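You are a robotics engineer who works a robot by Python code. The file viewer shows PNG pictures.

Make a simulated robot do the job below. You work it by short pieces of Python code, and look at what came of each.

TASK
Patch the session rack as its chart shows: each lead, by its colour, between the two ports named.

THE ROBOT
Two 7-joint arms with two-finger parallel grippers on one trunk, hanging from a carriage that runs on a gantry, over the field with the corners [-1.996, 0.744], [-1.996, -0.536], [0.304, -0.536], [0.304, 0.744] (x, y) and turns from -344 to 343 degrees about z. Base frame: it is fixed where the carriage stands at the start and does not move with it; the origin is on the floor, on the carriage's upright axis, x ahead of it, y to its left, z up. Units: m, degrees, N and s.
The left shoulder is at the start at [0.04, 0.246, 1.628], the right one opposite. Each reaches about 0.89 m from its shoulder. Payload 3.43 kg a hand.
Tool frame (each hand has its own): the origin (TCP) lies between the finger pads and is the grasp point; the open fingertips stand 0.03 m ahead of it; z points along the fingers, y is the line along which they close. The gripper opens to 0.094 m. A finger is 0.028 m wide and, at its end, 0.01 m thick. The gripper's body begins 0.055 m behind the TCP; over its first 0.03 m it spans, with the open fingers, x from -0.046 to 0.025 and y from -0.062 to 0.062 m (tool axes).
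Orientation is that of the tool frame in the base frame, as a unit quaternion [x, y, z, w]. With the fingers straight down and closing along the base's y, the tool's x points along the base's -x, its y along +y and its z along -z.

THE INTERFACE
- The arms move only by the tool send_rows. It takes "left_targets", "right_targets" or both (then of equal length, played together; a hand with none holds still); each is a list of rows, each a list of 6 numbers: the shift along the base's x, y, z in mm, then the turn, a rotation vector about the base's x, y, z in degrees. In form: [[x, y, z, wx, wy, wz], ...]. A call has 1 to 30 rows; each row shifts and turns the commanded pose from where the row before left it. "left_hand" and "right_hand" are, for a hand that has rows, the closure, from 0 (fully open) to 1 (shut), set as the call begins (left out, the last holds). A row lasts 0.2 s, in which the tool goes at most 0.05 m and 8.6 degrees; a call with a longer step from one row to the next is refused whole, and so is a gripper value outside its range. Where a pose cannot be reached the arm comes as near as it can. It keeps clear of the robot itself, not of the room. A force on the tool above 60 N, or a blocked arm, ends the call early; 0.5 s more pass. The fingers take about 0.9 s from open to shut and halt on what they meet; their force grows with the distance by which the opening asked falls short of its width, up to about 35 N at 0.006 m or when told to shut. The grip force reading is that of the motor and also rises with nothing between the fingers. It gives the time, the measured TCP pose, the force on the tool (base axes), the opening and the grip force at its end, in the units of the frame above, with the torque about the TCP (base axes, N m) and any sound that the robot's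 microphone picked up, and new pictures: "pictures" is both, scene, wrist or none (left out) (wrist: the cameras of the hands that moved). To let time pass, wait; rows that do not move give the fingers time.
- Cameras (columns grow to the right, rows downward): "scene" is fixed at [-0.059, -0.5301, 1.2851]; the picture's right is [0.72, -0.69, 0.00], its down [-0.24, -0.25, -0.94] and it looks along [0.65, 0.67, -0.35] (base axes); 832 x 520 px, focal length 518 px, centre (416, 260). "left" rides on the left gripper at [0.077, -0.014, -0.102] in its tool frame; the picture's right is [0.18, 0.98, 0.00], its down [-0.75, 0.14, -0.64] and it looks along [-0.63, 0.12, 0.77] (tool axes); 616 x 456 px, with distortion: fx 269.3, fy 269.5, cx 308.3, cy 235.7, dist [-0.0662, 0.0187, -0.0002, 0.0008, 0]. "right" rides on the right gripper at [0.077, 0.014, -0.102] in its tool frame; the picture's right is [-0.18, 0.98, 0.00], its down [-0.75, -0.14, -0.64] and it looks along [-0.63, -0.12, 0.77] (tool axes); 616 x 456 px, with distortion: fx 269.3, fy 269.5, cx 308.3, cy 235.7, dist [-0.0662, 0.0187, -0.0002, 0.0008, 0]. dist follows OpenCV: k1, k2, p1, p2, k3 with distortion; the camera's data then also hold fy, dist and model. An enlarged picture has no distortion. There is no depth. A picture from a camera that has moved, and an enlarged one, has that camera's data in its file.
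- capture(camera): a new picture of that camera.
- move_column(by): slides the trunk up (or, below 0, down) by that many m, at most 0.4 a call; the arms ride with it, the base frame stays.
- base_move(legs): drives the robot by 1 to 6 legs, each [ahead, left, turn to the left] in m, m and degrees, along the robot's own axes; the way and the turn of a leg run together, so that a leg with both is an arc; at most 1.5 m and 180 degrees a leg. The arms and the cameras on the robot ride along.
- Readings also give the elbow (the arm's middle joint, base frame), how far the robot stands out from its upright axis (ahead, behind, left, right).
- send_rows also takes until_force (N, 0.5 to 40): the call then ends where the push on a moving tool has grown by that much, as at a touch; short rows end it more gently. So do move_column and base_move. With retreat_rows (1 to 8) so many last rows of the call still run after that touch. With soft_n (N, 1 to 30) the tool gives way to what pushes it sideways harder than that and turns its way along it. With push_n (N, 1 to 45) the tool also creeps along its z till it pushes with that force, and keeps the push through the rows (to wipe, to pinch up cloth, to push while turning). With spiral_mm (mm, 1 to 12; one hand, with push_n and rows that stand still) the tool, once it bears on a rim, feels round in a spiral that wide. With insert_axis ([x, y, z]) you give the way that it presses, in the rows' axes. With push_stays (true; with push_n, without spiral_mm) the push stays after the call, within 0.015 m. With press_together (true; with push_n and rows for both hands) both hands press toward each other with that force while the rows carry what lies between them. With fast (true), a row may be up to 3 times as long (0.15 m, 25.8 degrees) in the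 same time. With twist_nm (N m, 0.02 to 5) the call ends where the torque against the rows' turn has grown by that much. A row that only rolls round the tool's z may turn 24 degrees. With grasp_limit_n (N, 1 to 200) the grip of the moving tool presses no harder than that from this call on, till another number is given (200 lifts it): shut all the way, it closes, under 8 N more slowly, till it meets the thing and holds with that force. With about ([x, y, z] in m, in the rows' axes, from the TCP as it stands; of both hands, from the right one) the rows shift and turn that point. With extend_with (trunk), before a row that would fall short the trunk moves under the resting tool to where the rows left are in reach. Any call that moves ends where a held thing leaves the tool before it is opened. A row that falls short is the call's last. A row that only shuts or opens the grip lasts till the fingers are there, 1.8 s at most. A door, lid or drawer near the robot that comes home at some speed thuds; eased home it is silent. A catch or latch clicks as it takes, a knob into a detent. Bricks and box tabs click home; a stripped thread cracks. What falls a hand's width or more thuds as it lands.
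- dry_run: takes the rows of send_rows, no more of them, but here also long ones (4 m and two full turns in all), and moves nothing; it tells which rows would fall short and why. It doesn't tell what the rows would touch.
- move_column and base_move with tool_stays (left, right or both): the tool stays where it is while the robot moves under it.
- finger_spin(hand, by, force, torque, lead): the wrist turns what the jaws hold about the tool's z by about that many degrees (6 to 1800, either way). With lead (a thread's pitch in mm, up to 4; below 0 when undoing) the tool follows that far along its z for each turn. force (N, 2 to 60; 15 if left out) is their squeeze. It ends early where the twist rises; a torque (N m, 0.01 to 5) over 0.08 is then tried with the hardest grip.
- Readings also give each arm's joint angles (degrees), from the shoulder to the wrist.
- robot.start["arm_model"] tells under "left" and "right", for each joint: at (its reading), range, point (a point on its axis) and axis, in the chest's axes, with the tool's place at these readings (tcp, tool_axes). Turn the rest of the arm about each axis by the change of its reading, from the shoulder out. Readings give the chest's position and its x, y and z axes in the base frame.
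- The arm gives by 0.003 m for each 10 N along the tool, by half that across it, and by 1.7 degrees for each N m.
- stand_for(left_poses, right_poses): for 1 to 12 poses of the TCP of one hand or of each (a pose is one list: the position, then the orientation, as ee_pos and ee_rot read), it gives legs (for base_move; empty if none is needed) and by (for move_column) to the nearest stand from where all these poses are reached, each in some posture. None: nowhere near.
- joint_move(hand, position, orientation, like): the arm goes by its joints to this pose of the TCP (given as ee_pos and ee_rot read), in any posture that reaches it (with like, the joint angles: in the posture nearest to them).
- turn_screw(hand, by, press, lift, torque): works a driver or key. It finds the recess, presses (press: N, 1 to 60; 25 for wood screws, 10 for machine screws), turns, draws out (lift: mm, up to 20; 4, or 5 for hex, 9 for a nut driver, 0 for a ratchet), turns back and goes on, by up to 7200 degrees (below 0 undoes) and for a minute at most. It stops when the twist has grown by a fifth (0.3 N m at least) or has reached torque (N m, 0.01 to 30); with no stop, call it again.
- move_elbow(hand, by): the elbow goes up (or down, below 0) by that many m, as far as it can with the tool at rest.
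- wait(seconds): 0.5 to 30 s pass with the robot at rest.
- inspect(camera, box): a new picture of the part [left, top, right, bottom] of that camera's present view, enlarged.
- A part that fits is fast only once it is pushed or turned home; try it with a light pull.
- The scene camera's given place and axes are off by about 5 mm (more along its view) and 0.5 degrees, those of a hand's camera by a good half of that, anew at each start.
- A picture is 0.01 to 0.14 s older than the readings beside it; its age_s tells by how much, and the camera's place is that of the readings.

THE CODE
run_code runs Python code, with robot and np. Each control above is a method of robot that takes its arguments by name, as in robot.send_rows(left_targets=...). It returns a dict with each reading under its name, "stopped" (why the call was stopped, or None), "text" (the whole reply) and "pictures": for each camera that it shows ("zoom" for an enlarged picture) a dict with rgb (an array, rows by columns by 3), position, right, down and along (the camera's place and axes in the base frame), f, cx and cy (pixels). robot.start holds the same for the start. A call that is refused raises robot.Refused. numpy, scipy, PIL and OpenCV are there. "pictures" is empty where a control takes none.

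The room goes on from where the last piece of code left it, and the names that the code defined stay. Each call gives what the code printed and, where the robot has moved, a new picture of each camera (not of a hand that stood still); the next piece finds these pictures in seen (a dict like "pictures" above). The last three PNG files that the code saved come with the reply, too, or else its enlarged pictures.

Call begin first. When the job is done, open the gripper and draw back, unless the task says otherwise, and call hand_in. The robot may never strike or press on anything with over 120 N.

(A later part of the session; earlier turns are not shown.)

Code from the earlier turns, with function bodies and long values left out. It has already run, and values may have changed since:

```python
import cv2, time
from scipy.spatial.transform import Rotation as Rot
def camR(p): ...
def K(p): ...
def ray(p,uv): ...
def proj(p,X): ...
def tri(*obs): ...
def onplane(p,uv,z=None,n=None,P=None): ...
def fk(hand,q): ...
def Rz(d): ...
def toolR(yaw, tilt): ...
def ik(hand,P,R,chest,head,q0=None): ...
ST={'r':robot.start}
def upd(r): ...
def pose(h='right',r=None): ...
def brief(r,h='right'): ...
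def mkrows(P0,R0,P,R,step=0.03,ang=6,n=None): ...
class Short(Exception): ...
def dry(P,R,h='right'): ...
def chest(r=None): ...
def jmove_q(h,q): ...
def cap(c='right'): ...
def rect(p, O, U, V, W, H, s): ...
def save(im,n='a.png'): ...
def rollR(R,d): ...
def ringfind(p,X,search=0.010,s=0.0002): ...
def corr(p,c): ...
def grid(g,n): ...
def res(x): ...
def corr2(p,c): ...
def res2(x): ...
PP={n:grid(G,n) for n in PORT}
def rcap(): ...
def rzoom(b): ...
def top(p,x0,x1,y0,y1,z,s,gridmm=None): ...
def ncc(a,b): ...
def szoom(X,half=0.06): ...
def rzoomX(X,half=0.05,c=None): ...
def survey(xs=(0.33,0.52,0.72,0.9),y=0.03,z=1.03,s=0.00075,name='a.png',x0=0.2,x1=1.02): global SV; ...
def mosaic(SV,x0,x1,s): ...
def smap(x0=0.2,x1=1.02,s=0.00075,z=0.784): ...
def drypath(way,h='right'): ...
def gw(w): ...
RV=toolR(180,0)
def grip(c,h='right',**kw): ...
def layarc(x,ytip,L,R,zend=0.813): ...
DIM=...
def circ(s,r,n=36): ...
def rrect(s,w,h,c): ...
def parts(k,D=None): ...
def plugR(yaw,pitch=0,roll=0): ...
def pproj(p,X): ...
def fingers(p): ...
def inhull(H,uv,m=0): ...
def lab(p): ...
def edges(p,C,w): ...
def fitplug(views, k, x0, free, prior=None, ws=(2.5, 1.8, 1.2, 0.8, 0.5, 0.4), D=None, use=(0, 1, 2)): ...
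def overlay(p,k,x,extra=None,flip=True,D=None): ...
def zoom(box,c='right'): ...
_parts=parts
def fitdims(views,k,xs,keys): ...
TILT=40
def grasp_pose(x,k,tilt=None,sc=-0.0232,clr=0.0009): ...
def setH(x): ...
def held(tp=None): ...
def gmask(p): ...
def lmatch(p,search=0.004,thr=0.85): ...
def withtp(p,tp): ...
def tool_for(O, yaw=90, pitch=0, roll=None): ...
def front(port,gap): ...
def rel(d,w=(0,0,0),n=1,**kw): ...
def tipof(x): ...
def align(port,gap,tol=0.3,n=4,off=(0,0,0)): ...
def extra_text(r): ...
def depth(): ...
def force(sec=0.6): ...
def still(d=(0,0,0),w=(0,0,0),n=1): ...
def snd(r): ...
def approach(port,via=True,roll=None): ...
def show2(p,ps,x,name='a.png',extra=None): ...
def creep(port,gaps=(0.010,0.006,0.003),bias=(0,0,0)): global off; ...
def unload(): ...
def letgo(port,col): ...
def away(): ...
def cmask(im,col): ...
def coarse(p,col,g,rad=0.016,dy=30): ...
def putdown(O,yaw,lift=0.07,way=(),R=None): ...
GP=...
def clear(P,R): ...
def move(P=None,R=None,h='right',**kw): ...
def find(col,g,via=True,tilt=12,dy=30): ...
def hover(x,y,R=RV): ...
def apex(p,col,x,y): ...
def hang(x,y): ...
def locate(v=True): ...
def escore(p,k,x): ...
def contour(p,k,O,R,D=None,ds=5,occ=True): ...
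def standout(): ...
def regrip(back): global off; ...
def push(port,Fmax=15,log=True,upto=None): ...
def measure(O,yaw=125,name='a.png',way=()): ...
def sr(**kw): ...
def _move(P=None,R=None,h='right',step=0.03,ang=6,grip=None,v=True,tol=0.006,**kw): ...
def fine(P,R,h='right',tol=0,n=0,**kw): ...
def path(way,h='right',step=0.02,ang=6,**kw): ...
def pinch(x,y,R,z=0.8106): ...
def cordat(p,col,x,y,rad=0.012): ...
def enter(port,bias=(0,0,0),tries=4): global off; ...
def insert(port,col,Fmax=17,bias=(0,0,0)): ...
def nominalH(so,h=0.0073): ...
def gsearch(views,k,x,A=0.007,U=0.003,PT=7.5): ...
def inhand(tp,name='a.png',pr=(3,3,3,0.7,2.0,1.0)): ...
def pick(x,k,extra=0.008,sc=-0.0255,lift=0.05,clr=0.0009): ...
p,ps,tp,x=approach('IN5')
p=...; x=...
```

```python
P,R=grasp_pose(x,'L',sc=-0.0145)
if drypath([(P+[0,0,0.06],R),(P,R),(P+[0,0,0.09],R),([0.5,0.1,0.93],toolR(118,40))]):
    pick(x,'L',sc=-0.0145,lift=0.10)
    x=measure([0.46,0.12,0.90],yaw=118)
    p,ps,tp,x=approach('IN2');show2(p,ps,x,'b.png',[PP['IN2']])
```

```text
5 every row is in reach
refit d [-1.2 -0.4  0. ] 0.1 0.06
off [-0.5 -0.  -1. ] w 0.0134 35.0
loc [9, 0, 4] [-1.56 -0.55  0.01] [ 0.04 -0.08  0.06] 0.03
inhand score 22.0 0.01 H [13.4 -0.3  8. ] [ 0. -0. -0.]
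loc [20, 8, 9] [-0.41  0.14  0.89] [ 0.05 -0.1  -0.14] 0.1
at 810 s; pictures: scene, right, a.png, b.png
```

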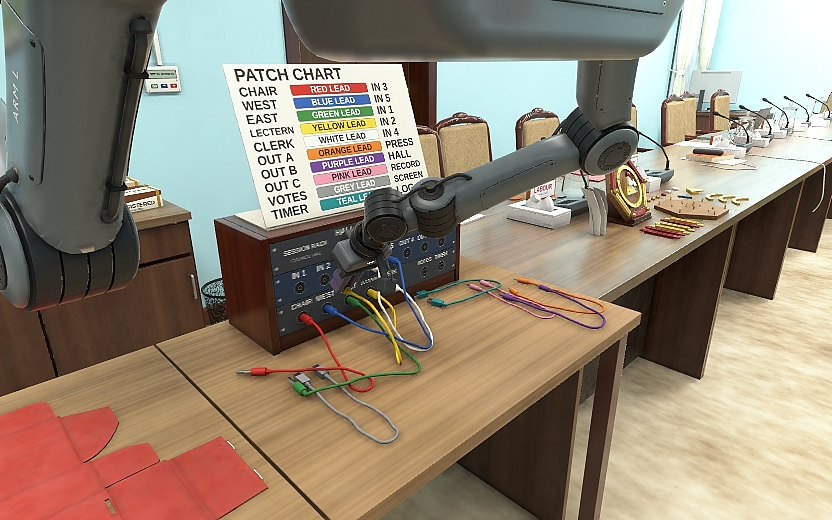

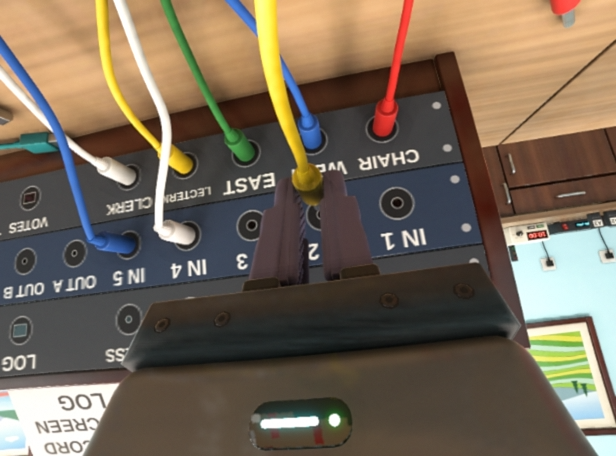

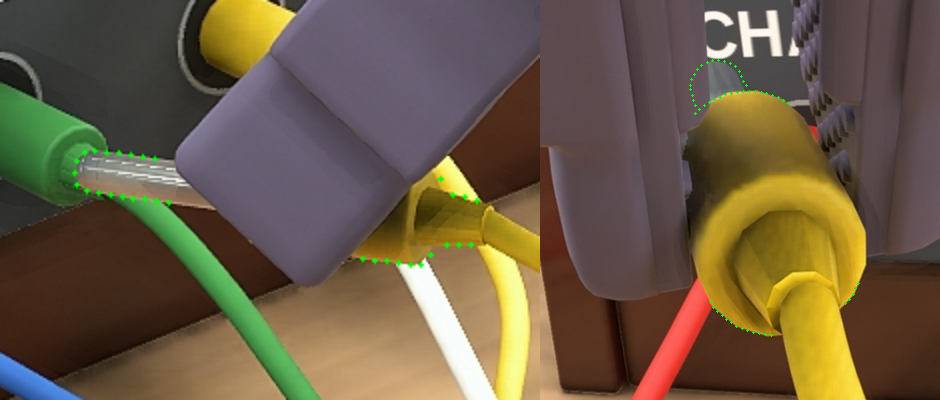

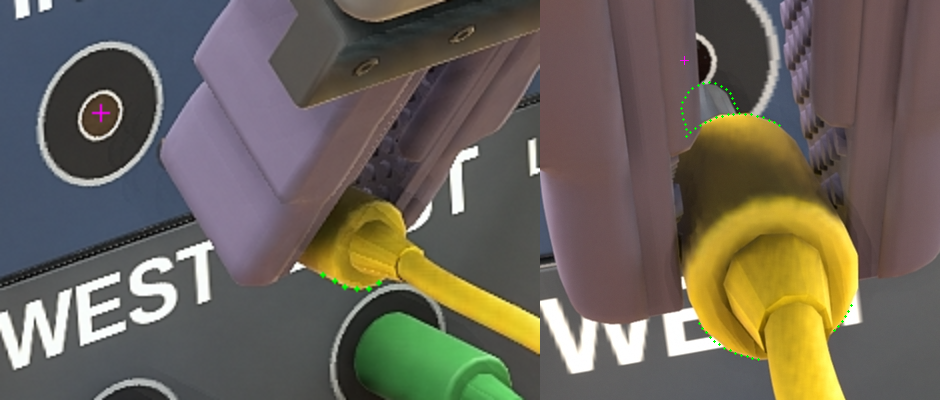

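```python
if insert('IN2','yellow'):
    move([0.42,0.10,1.02],toolR(110,20),v=False)
    R5=toolR(160,0);move([0.35,0.108,0.97],R5,grip=gw(0.022),v=False);move([0.35,0.108,0.87],R5,v=False)
    p=rzoomX([0.345,0.12,0.785],0.09);save(top(p,0.28,0.42,0.06,0.20,0.786,0.0003,20),'b.png')
```

```text
pre [-0.14  2.61 -0.01] [90.   0.2 -0.1]
entry [ 0.2  3.6 -0.3] [-0.3 -1.3  0.4]
(6.5, 0, -1, 1) (10.7, -1, -2, 2) (11.8, 0, -4, 1) (11.9, 0, -4, 0) (17.6, 0, -3, 0) (18.7, 0, -4, 0) (19.0, -1, -5, 0) (19.6, 1, -8, 1) (19.6, 2, -9, 1) (19.9, 0, -11, 2)
regrip, standout 25.9 0.0136 [-1.2, -0.2, -0.3]
(19.3, 2, -8, 4) (19.3, 2, -9, 2) (19.6, 0, -11, 1) (20.5, 1, -12, -2) (24.5, 1, -10, -3) (24.2, 0, -9, -2) (27.3, 1, -9, 0) (28.8, 1, -9, 0, 'heard: snap') (29.6, 0, -9, -2) (29.8, 1, -11, -1) (29.9, 0, -15, 0)
yellow IN2 seat mm [-0.3  0.6  0.1] [90.3  0.7]
at 858 s; pictures: scene, right, c.png, b.png
```

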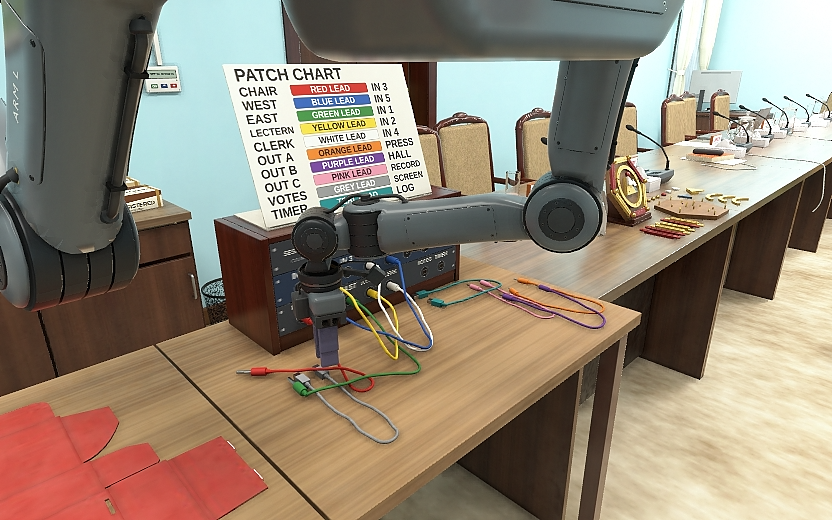

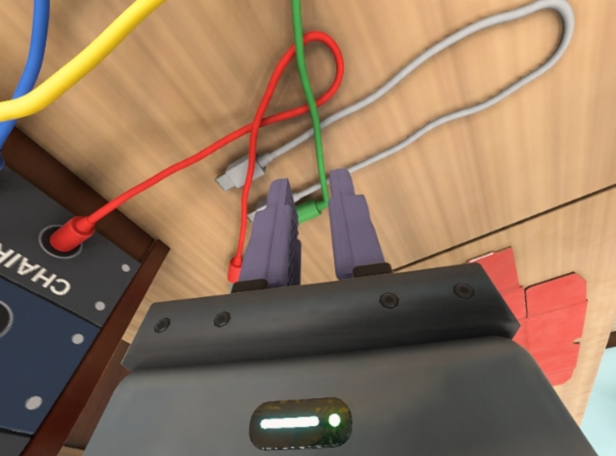

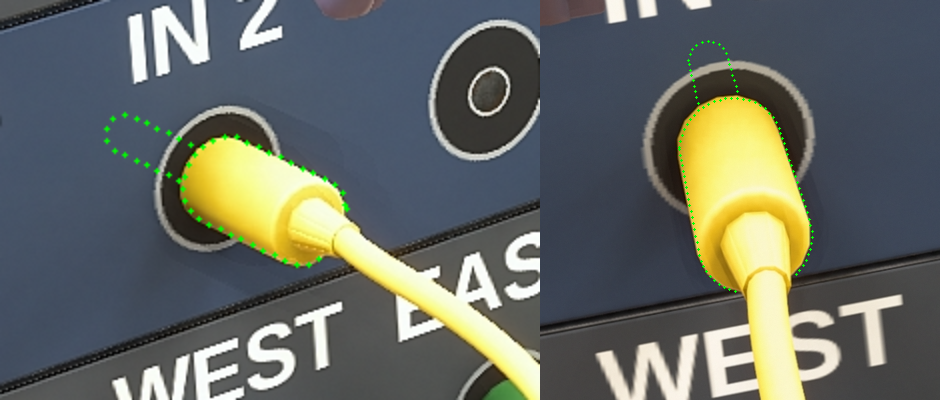

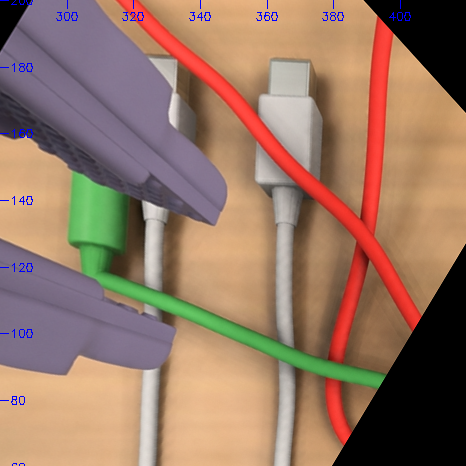

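```python
R5=toolR(158,0)
move([0.345,0.102,0.84],R5,grip=gw(0.017),v=False)
pinch(0.345,0.102,R5,z=0.8135)
R6=toolR(172,0)
path([([0.345,0.098,0.825],R5),([0.335,0.06,0.828],R5),([0.30,0.01,0.826],R6),([0.295,0.005,0.817],R6)],step=0.007,ang=4)
brief(ST['r']);grip(gw(0.018));move([0.295,0.005,0.90],R6,v=False)
move([0.28,0.06,0.93],toolR(120,10),v=False)
p=rcap();save(top(p,0.2,0.45,-0.05,0.25,0.786,0.0006,50),'b.png')
```

```text
right pos [0.3442 0.1021 0.8149] F [-0.1, 0.3, 0.9] M [-0.03, 0.02, 0.0] w 0.0041 g 19.1 stop None
right pos [0.2973 0.0055 0.8157] F [0.9, 0.6, -0.2] M [0.01, 0.01, 0.0] w 0.0041 g 18.7 stop None
at 870 s; pictures: scene, right, b.png
```

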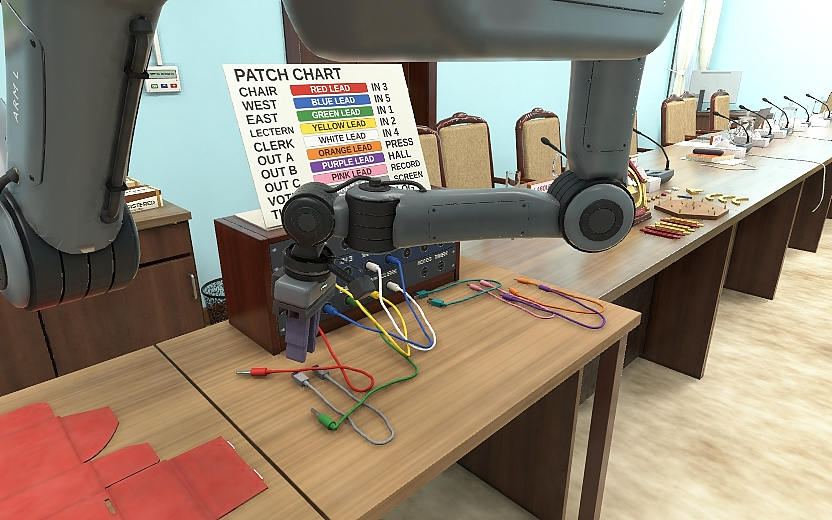

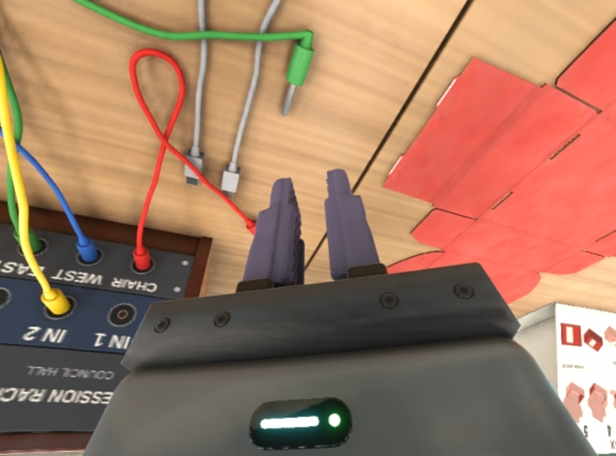

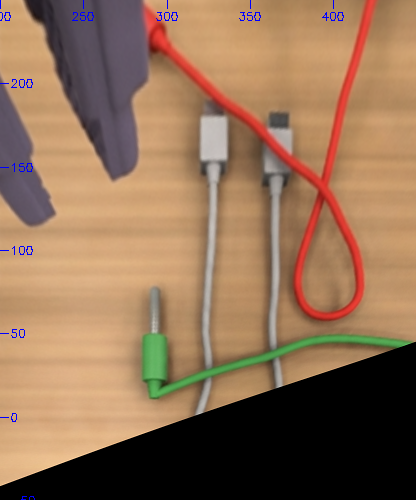

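```python
x=find('red',[0.276,0.243,135])
P,R=grasp_pose(x,'L',sc=-0.0255);print(clear(P,R),clear(P+[0,0,0.06],R),P)
X=GP@R.T+P;print(X[:12].round(3),X[-8:].mean(0))
```

```text
red coarse [  0.277   0.243 132.   ] 0.88 fit [  0.2784   0.2415 131.4934] 0.0
0.011005405433826276 0.011005405433826276 [0.301  0.216  0.8127]
[[0.36  0.243 0.907]
 [0.347 0.257 0.884]
 [0.314 0.201 0.907]
 [0.301 0.216 0.884]
 [0.267 0.16  0.907]
 [0.255 0.175 0.884]
 [0.396 0.202 0.862]
 [0.384 0.216 0.839]
 [0.35  0.161 0.862]
 [0.337 0.175 0.839]
 [0.303 0.12  0.862]
 [0.291 0.134 0.839]] [0.373  0.1134 0.8413]
at 873 s; pictures: scene, right, a.png
```

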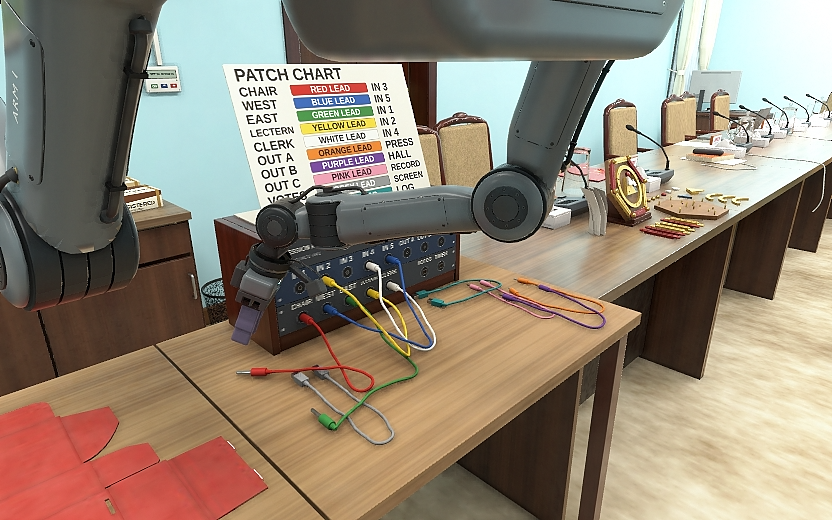

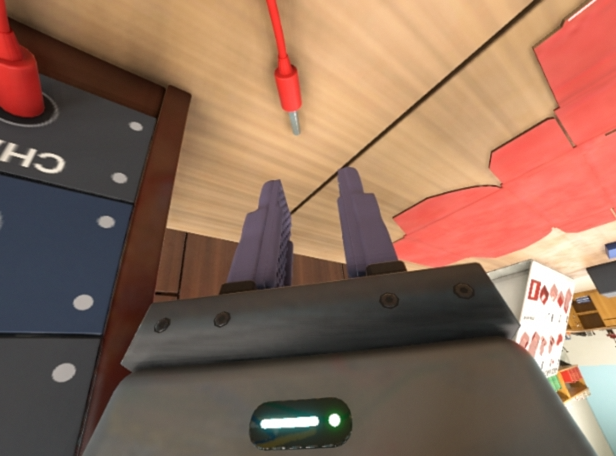

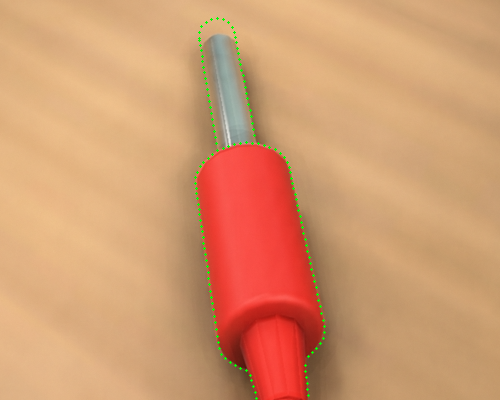

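```python
xx=fitplug([ST['pf']],'L',x,[0,1,3,4],ws=(2.5,1.8,1.2,0.8,0.5))[0];print(xx)
pick(x,'L',sc=-0.0245,lift=0.01)
P,R=ST['C'];path([(P+[0,-0.03,0.05],R),(P+[0.01,-0.06,0.13],R)],step=0.012)
x=measure([0.47,0.13,0.93],yaw=118,way=[tool_for([0.40,0.15,0.96],118)])
p,ps,tp,x=approach('IN3');show2(p,ps,x,'b.png',[PP['IN3']])
```

```text
[  0.279    0.2409   0.7873 131.0964  -5.7777   0.    ]
refit d [ 5.5 -0.5  0. ] 0.6 0.18
off [ 2.1  0.2 -0.9] w 0.0136 35.1
loc [16, 0, 9] [-0.51  0.14  0.41] [ 0.11  0.01 -0.04] 0.04
inhand score 21.1 0.02 H [22.9 -0.3  8.3] [-0.3  4.8 -0. ]
loc [20, 13, 7] [-1.4   0.41  0.61] [-0.1  -0.04 -0.03] 0.04
at 888 s; pictures: scene, right, a.png, b.png
```

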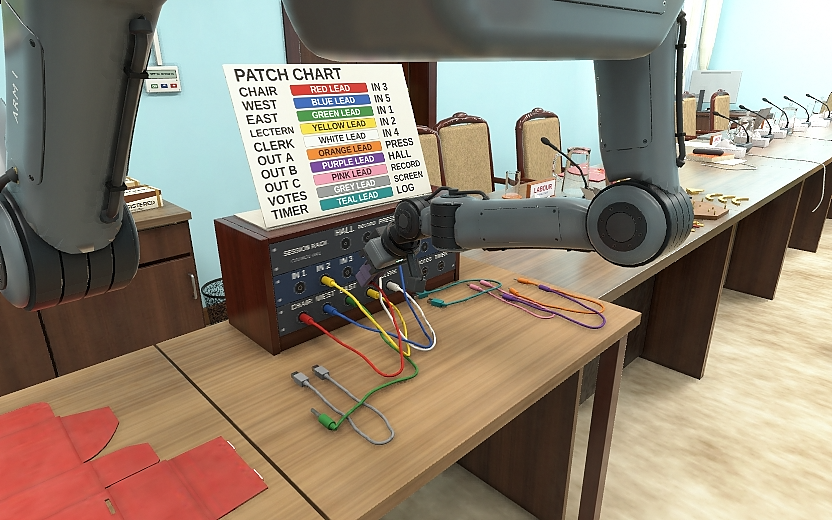

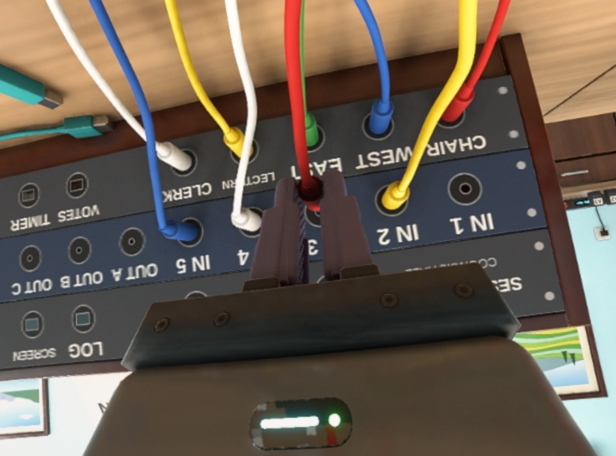

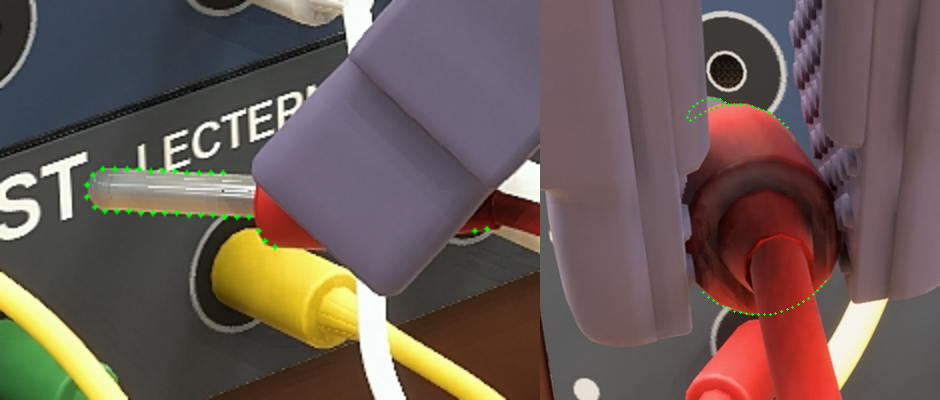

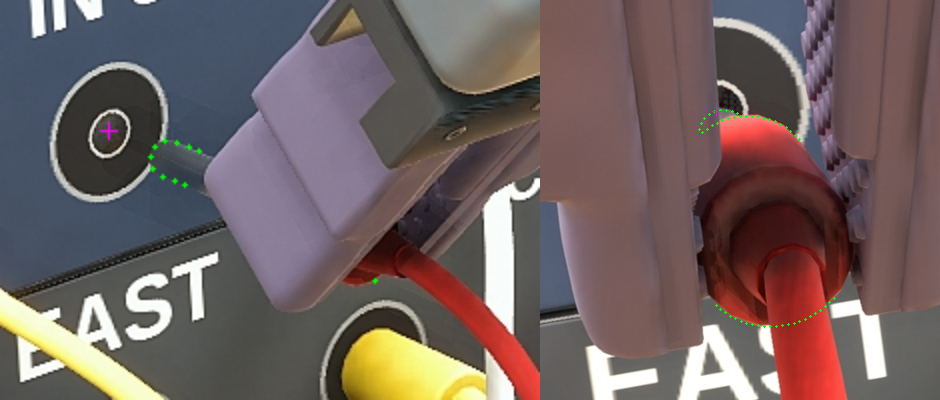

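```python
if insert('IN3','red'):
    move([0.45,0.10,1.02],toolR(90,25),v=False)
    x=find('green',[0.293,0.05,90])
    pick(x,'L',sc=-0.019,lift=0.10)
    x=measure([0.39,0.13,0.89],yaw=118)
    p,ps,tp,x=approach('IN1');show2(p,ps,x,'b.png',[PP['IN1']])
```

```text
pre [0.12 3.33 0.1 ] [90.1 -0.1  0.1]
entry [-0.2  3.6 -0.1] [ 0.4 -0.8  0. ]
(7.5, 0, 0, 0) (8.7, -1, -1, 1) (11.7, 0, -4, 1) (14.4, 0, -3, -1) (16.9, 0, -2, 0) (19.3, 1, -7, 2) (19.7, -1, -9, 1) (18.9, -1, -10, 2) (19.9, 0, -12, 1) (20.0, 0, -12, 1) (24.3, -1, -9, -1) (24.5, 2, -9, 0) (26.7, 1, -9, -2) (27.6, -1, -8, -2) (29.3, 0, -10, -2, 'heard: snap') (29.3, -2, -13, 1)
red IN3 seat mm [-0.1  0.5  0. ] [90.4  0.7]
green coarse [ 0.2945  0.0485 90.    ] 0.86 fit [ 0.2945  0.0472 89.868 ] 0.0
refit d [0.5 0.5 0. ] -0.3 0.06
off [0.2 0.4 0.3] w 0.0135 34.7
loc [9, 0, 3] [-0.54 -0.49  0.77] [-0.07 -0.13 -0.17] 0.06
inhand score 22.2 0.01 H [15.8 -0.3  7.4] [ 0.   0.7 -0. ]
loc [14, 4, 9] [ 0.15 -0.02  0.3 ] [-0.03 -0.02 -0.01] 0.04
at 936 s; pictures: scene, right, c.png, a.png, b.png
```

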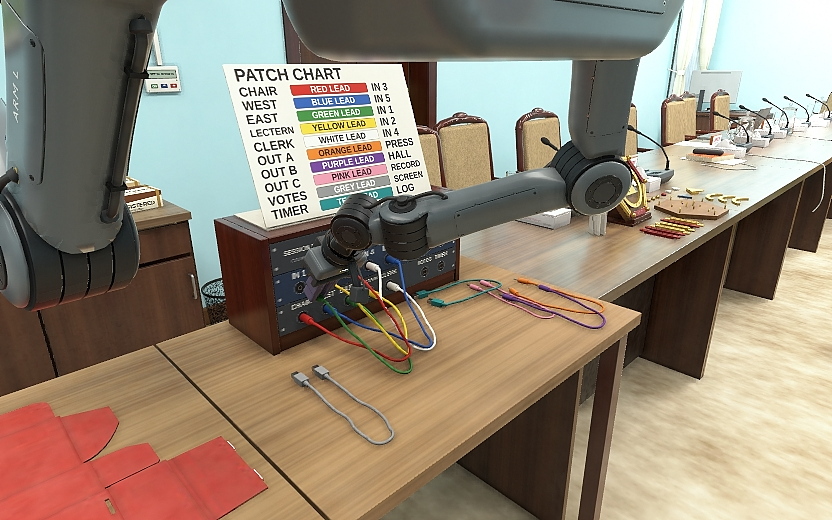

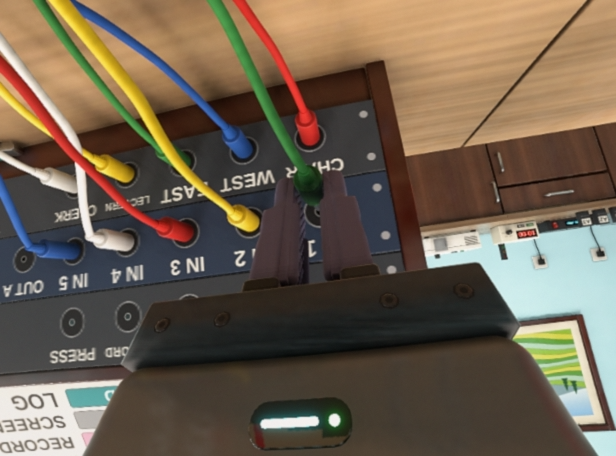

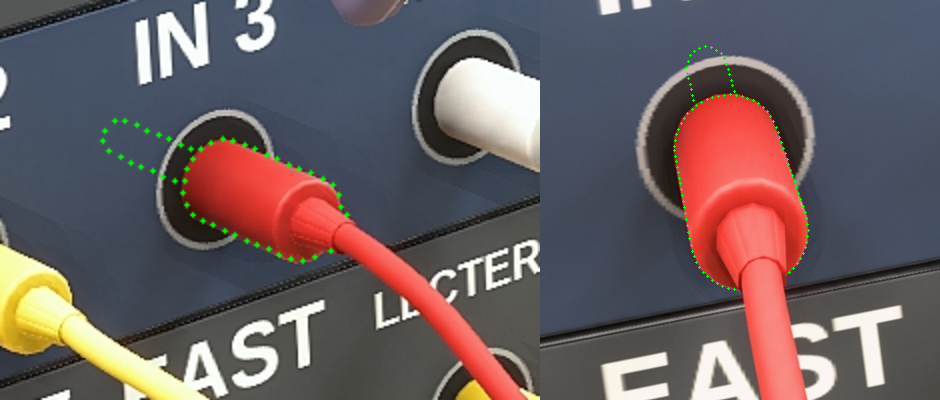

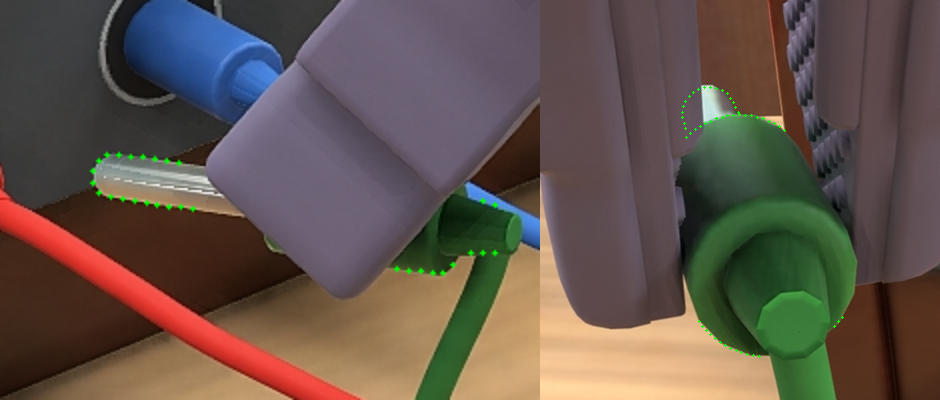

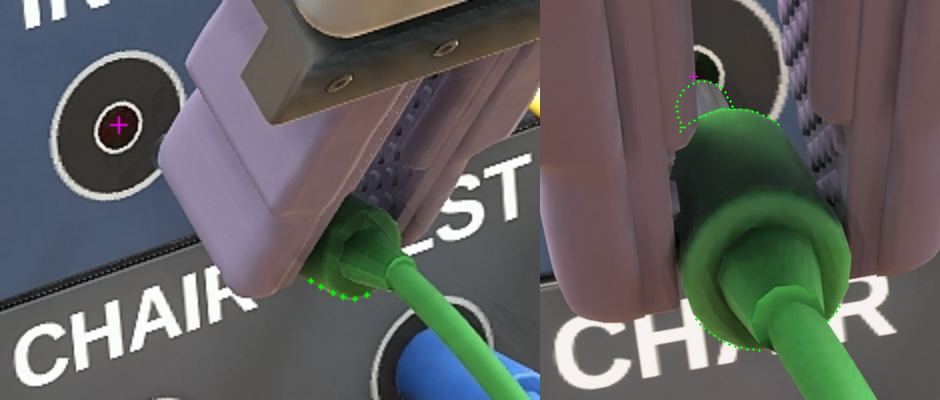

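```python
if insert('IN1','green'):
    move([0.40,0.10,1.02],toolR(90,25),v=False)
    xg=find('grey',[0.328,0.17,88]);p1=ST['pf']
    move([0.34,0.17,0.88],toolR(88,0),v=False);p2=rzoomX(xg[:3],0.05)
    move([0.34,0.16,0.86],toolR(88,40),v=False);p3=rzoomX(xg[:3],0.04)
    D,xs=fitdims([p1,p2,p3],'U',[xg]*3,['lb','r','w','ls','ws'])
    move([0.40,0.08,1.02],toolR(90,25),v=False)
    move([0.77,0.10,1.0],toolR(90,40),v=False);move([0.772,0.17,0.90],toolR(90,40),v=False,grip=0)
    tp=locate();a=rzoomX(PP['VOTES']+[0.028,0,0],0.05)['rgb'][::-1,::-1];b=rzoomX([0.72,0.24,0.786],0.04)['rgb'][::-1,::-1]
    save(np.hstack([a,b]),'b.png');save(np.hstack([overlay(p2,'U',xs[1],D=D),overlay(p3,'U',xs[2],D=D)]),'a.png')
```

```text
pre [-0.09  3.54  0.  ] [89.8 -0.1 -0. ]
entry [ 0.1  4.2 -0.4] [-1.2  0.   1.1]
(7.1, -1, 0, 1) (9.2, -1, 0, 1) (10.6, 0, -4, 1) (11.7, 0, -3, -1) (17.3, 0, -3, 0) (17.5, 0, -6, 0) (18.2, 1, -8, 1) (18.1, 1, -11, 0)
stuck early
at 953 s; pictures: scene, right
```

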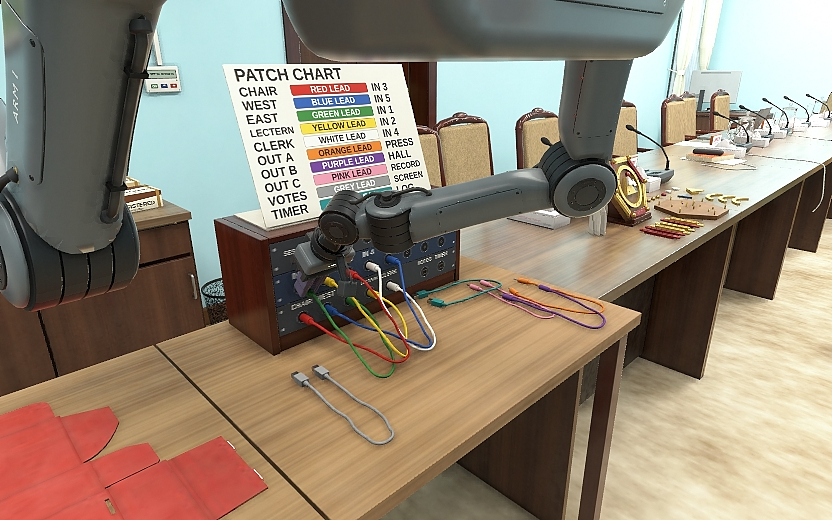

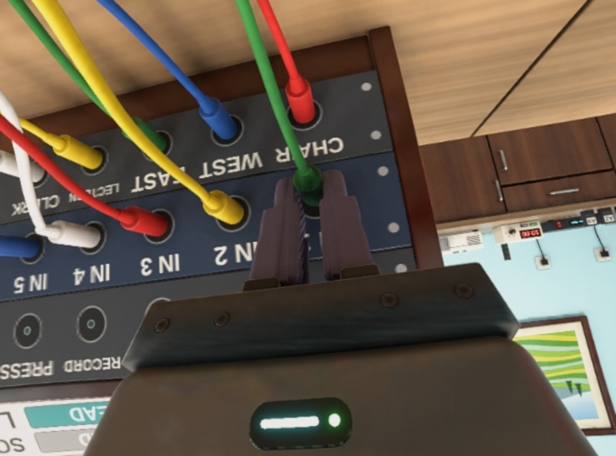

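```python
regrip(24.5-standout());snap,F=push('IN1',17)
unload()
if snap:
    letgo('IN1','green')
    move([0.40,0.10,1.02],toolR(90,25),v=False)
    xg=find('grey',[0.328,0.17,88]);p1=ST['pf']
    move([0.325,0.17,0.88],toolR(88,0),v=False);p2=rzoomX(xg[:3],0.05)
    move([0.325,0.16,0.86],toolR(88,40),v=False);p3=rzoomX(xg[:3],0.04)
    D,xs=fitdims([p1,p2,p3],'U',[xg]*3,['lb','r','w','ls','ws'])
    move([0.33,0.08,1.02],toolR(90,25),v=False)
    move([0.77,0.10,1.02],toolR(90,40),v=False);move([0.772,0.17,0.90],toolR(90,40),v=False,grip=0)
    tp=locate();a=rzoomX(PP['VOTES']+[0.028,0,0],0.05)['rgb'][::-1,::-1];b=rzoomX([0.72,0.24,0.786],0.04)['rgb'][::-1,::-1]
    save(np.hstack([a,b]),'b.png');save(np.hstack([overlay(p2,'U',xs[1],D=D),overlay(p3,'U',xs[2],D=D)]),'a.png')
```

```text
regrip, standout 24.2 0.0134 [-0.2, 0.2, -0.3]
(18.9, 0, -6, 0) (19.0, -1, -8, 0) (19.0, -1, -11, 0) (21.3, 0, -12, 2) (24.0, 0, -7, -3) (25.5, 0, -10, -2) (26.4, 0, -9, -1) (28.5, -1, -8, -1, 'heard: snap') (30.3, 0, -11, 2) (30.3, 1, -14, 2)
green IN1 seat mm [-0.5  0.5  0.3] [90.  -0.3]
grey coarse [ 0.3295  0.1735 88.    ] 0.91 fit [ 0.3292  0.1754 89.3129] 0.08
{'w': np.float64(8.02), 'r': np.float64(6.59), 'lb': np.float64(25.85), 'ws': np.float64(5.8), 'rs': 4.0, 'ls': np.float64(11.73)} 0.06477089457012326 [array([ 0.3292,  0.1748,  0.7864, 89.0611,  0.    ,  0.    ]), array([ 0.3284,  0.1737,  0.7864, 88.9408,  0.    ,  0.    ]), array([ 0.3287,  0.1747,  0.7864, 89.185 ,  0.    ,  0.    ])]
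loc [4, 9, 9] [1.1  0.54 0.14] [-0.11 -0.06 -0.18] 0.05
at 991 s; pictures: scene, right, c.png, b.png, a.png
```

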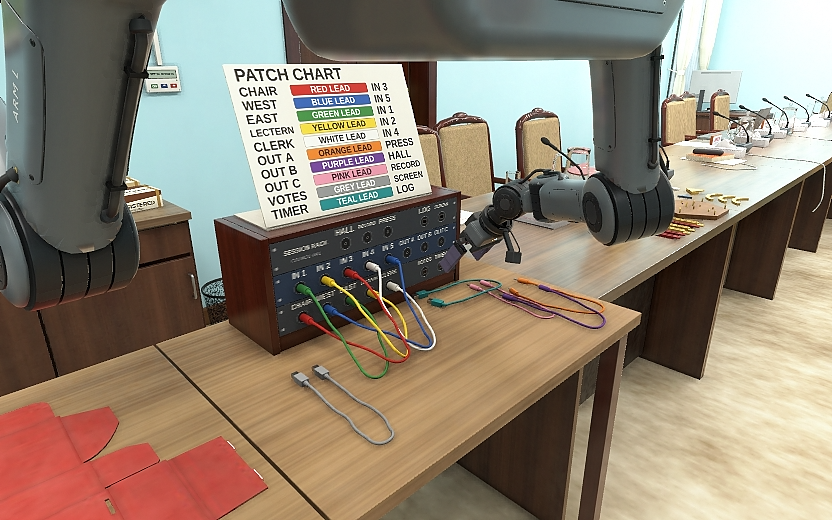

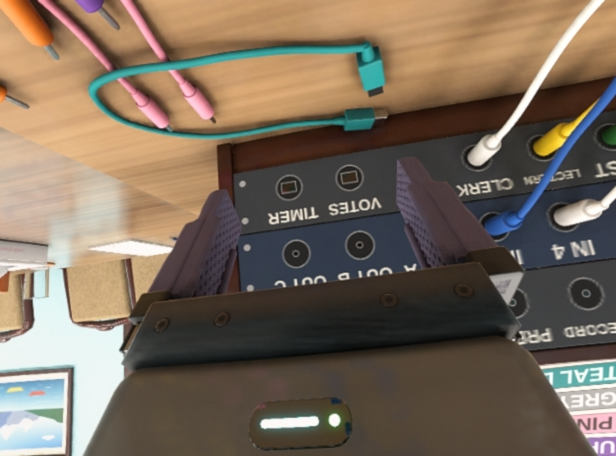

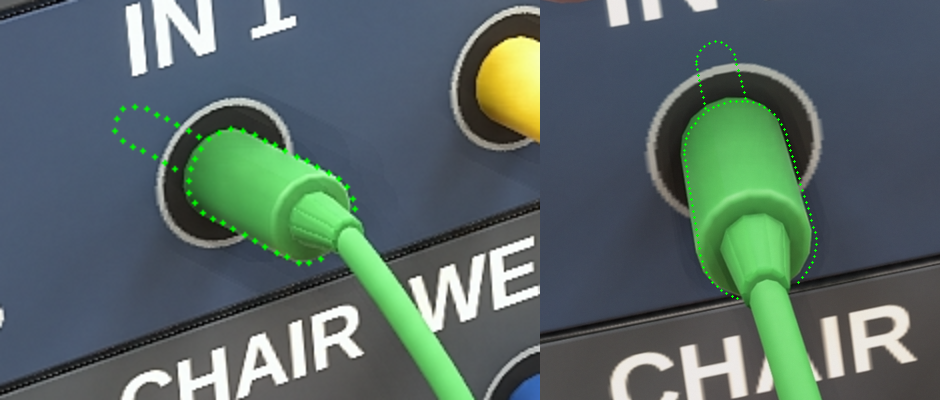

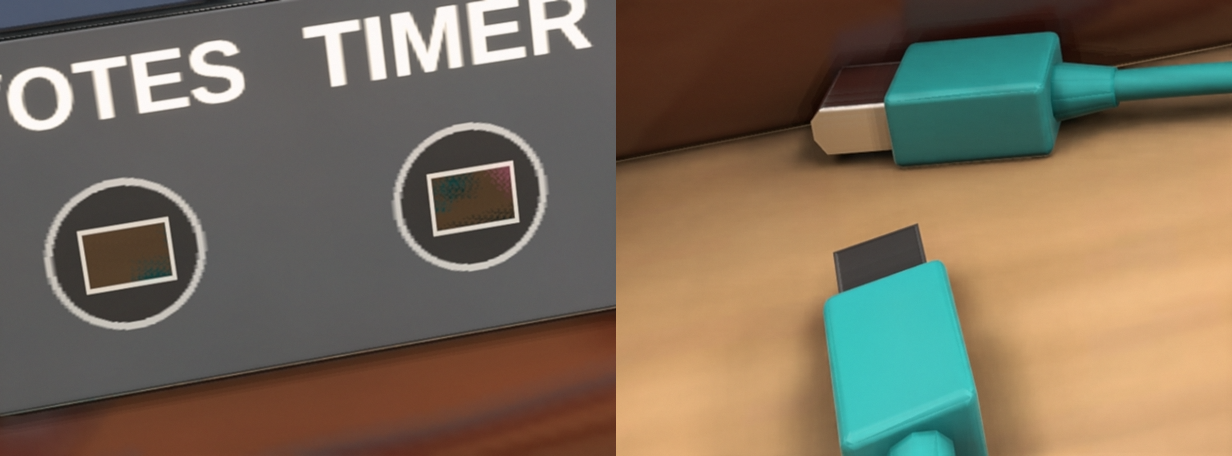

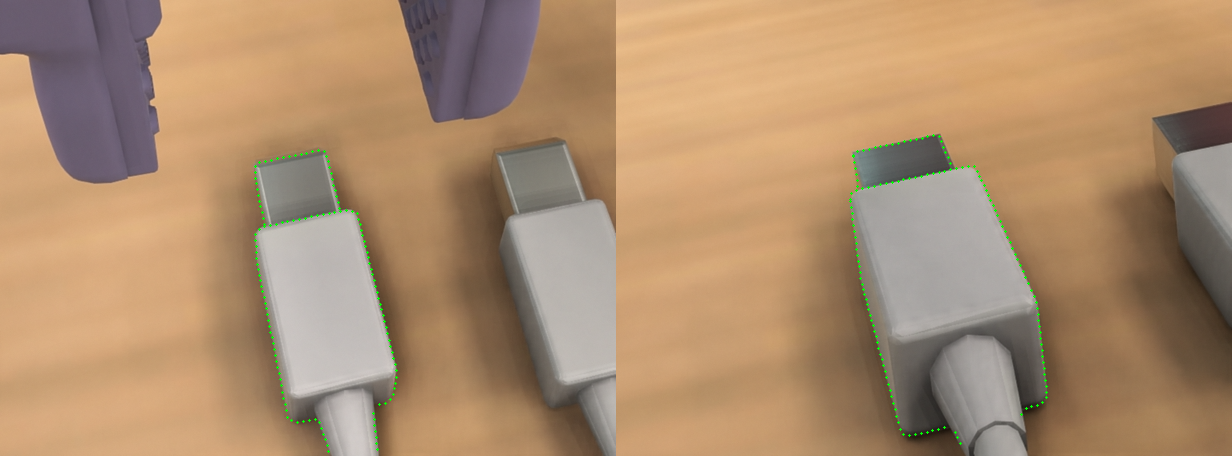

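```python
DIM['U'].update(w=0.008,r=0.00655,lb=0.0259,ws=0.00585,rs=0.004,ls=0.013)
def parts(k,D=None):
    D=D or DIM[k];Ps=_parts(k,D)
    if k=='U':Ps[2]=np.vstack([rrect(s,D['ws']-d,D['rs']-d,0.0004) for s,d in((0,0),(D['ls']-0.0015,0),(D['ls'],0.0015))])
    return Ps
move([0.8,0.08,0.98],toolR(90,20),v=False)
R5=toolR(262,0)
way=[([0.88,0.08,0.98],toolR(180,0)),([0.915,0.17,0.93],R5),([0.92,0.195,0.86],R5),([0.92,0.195,0.813],R5),([0.88,0.08,0.85],toolR(220,0)),([0.77,-0.05,0.83],RV)]
if drypath(way):
    move(*way[0],v=False,grip=gw(0.02));move(*way[1],v=False);move(*way[2],v=False)
    print(ST['r']['right_joint angles'])
    p=rzoomX([0.915,0.2,0.785],0.08);save(top(p,0.86,0.97,0.14,0.26,0.784,0.0003,10),'b.png')
```

```text
13 right hand would fall short: row 9 (row 9: joint 3 at its end (1 is at the shoulder); short by 0.029 m and 0.0 degrees; another posture of the arm reaches the last pose; with extend_with the robot looks for a place from which the rows are in reach)
at 992 s; pictures: scene, right
```

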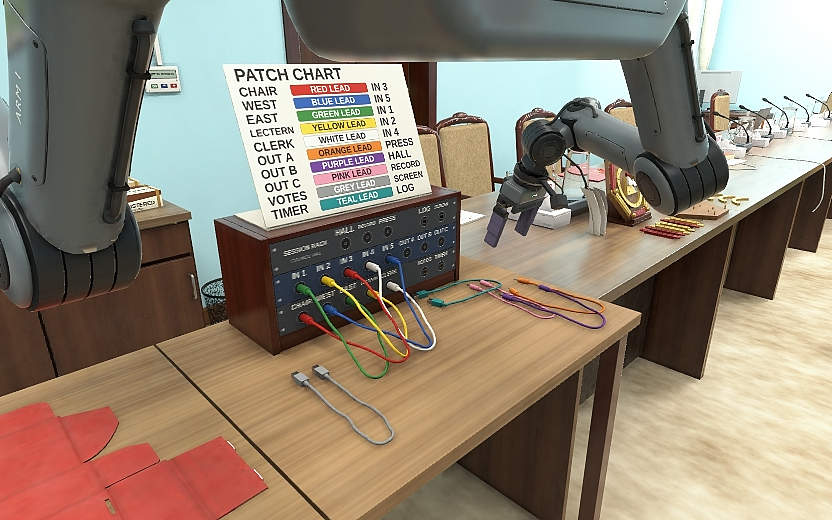

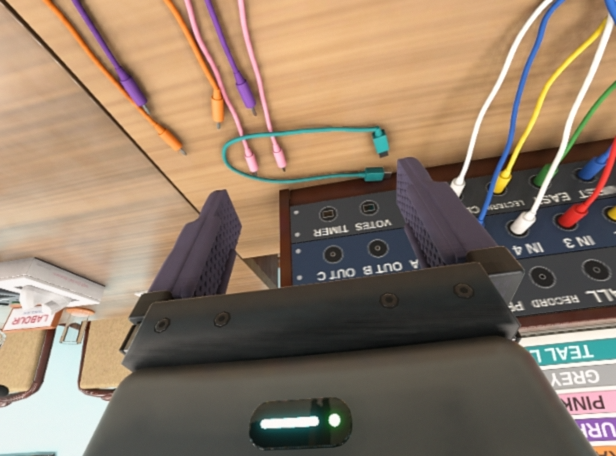

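```python
r=upd(robot.move_column(by=-0.04));ST['C']=pose();print(chest()[0],pose()[0])
R5=toolR(85,0)
way=[([0.88,0.12,0.96],toolR(88,5)),([0.915,0.18,0.93],R5),([0.92,0.195,0.86],R5),([0.92,0.195,0.813],R5),([0.88,0.08,0.85],toolR(45,0)),([0.77,-0.05,0.83],toolR(5,0))]
if drypath(way):
    move(*way[0],v=False,grip=gw(0.02));move(*way[1],v=False);move(*way[2],v=False)
    print(ST['r']['right_joint angles'])
    p=rzoomX([0.915,0.2,0.785],0.08);save(top(p,0.86,0.97,0.14,0.26,0.784,0.0003,10),'b.png')
```

```text
[ 0.2962 -0.2512  1.4183] [0.7997 0.0765 0.9409]
8 every row is in reach
[44.4, 42.3, -28.3, 15.6, -61.7, -31.2, 40.5]
at 997 s; pictures: scene, right, left, b.png
```

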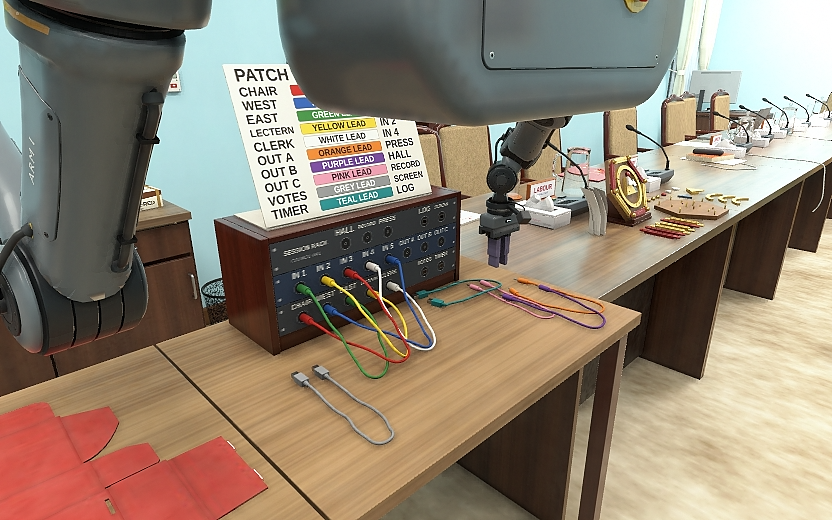

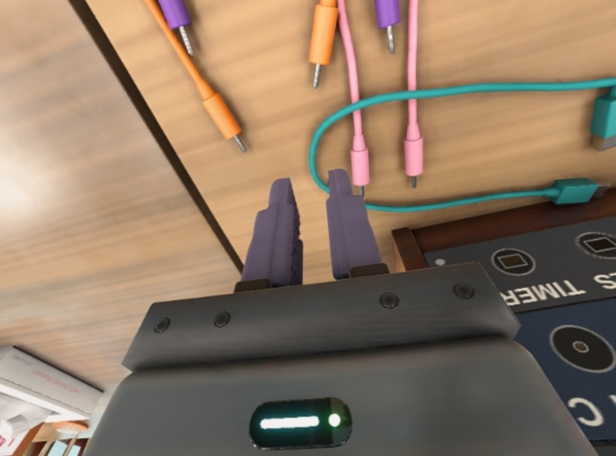

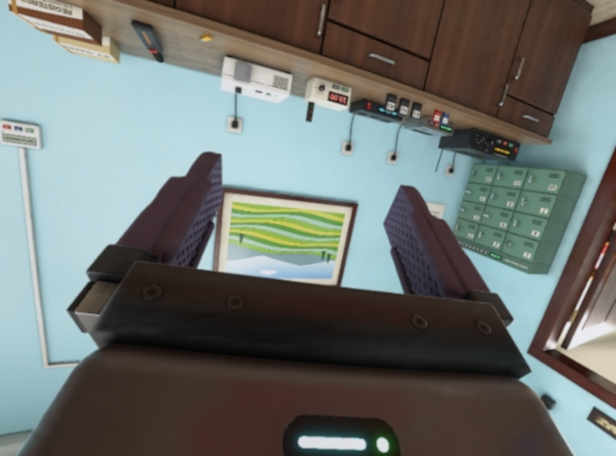

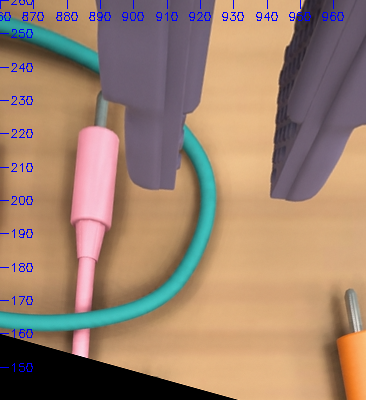

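```python
R5=toolR(88,0)
pinch(0.921,0.199,R5,z=0.8112)
path([([0.92,0.195,0.85],R5),([0.895,0.12,0.86],toolR(60,0)),([0.84,0.04,0.85],toolR(30,0)),([0.78,-0.04,0.83],toolR(8,0)),([0.765,-0.085,0.818],toolR(0,0)),([0.765,-0.09,0.813],toolR(0,0))],step=0.009,ang=4)
grip(gw(0.02));move([0.765,-0.09,0.92],toolR(0,0),v=False)
move([0.8,0.0,0.98],toolR(50,10),v=False);AWAY=([0.9,0.02,1.02],toolR(90,25));away();save(smap(x0=0.55,s=0.0006))
```

```text
right pos [0.9198 0.199  0.8105] F [-0.1, 0.3, -0.1] M [-0.02, 0.03, 0.01] w 0.0043 g 22.0 stop None
at 1018 s; pictures: scene, right, a.png
```

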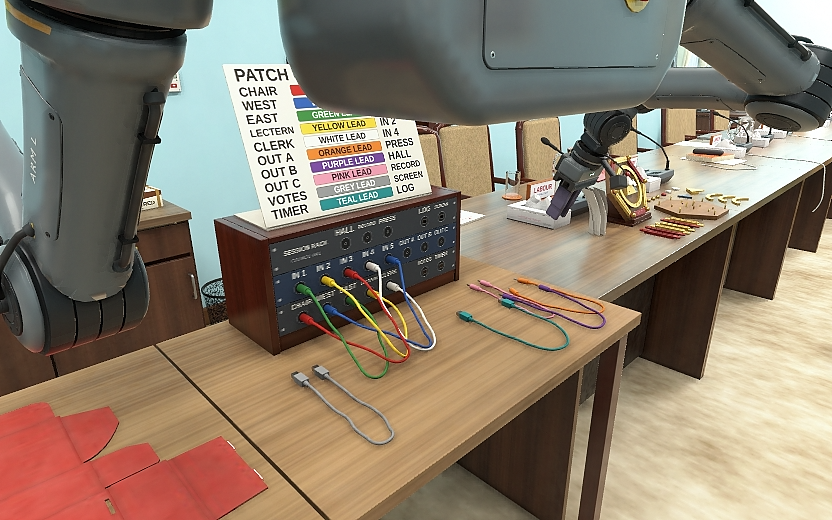

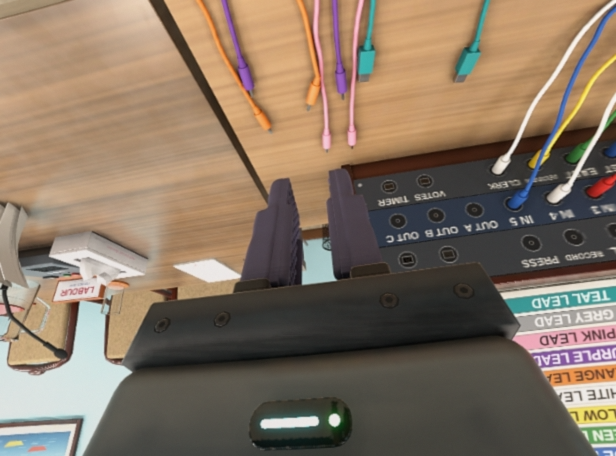

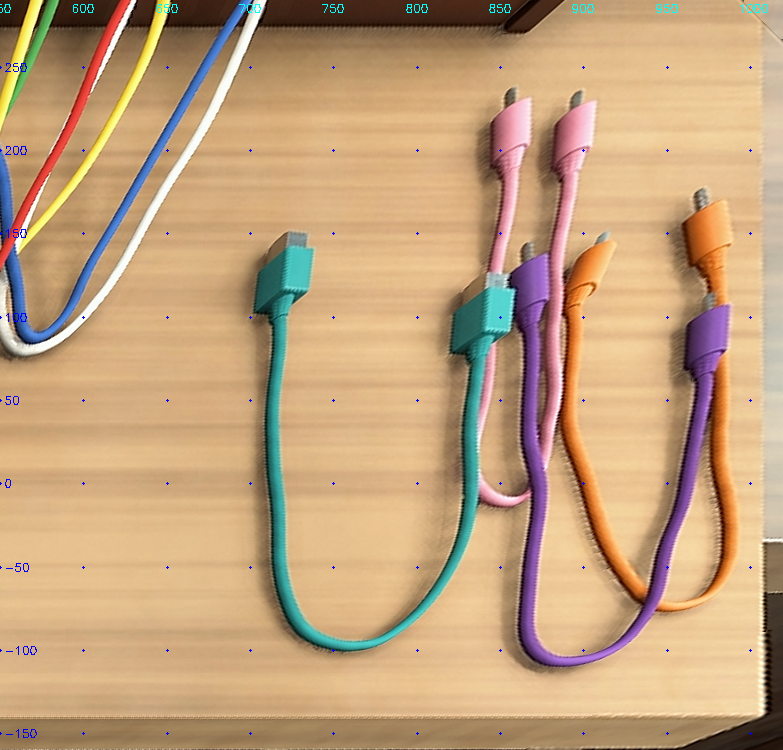

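```python
x=find('teal',[0.717,0.127,85])
print(fitplug([ST['pf']],'U',x,[0,1,3,4,5],ws=(1.5,1.2,0.8,0.5))[0])
pick(x,'U',sc=-0.0255,lift=0.06)
x=measure([0.76,0.15,0.85],yaw=122)
p,ps,tp,x=approach('TIMER',roll=0);show2(p,ps,x,'b.png',[PP['TIMER']])
```

```text
teal coarse [ 0.7165  0.133  82.    ] 0.92 fit [ 0.7159  0.1307 82.7437] 0.0
[ 0.7158  0.1303  0.7864 82.5512 -3.7335 -0.0778]
refit d [-0.8  0.   0. ] -0.2 0.06
off [ 0.2  0.7 -0.5] w 0.0147 35.4
loc [5, 0, 5] [0.09 0.19 0.3 ] [ 0.02 -0.08 -0.03] 0.05
inhand score 20.7 0.05 H [24.7 -1.4  6.9] [-0.8  0.4  0. ]
loc [0, 3, 1] [ 0.44  0.49 -0.08] [ 0.   -0.09 -0.07] 0.03
at 1036 s; pictures: scene, right, a.png, b.png
```

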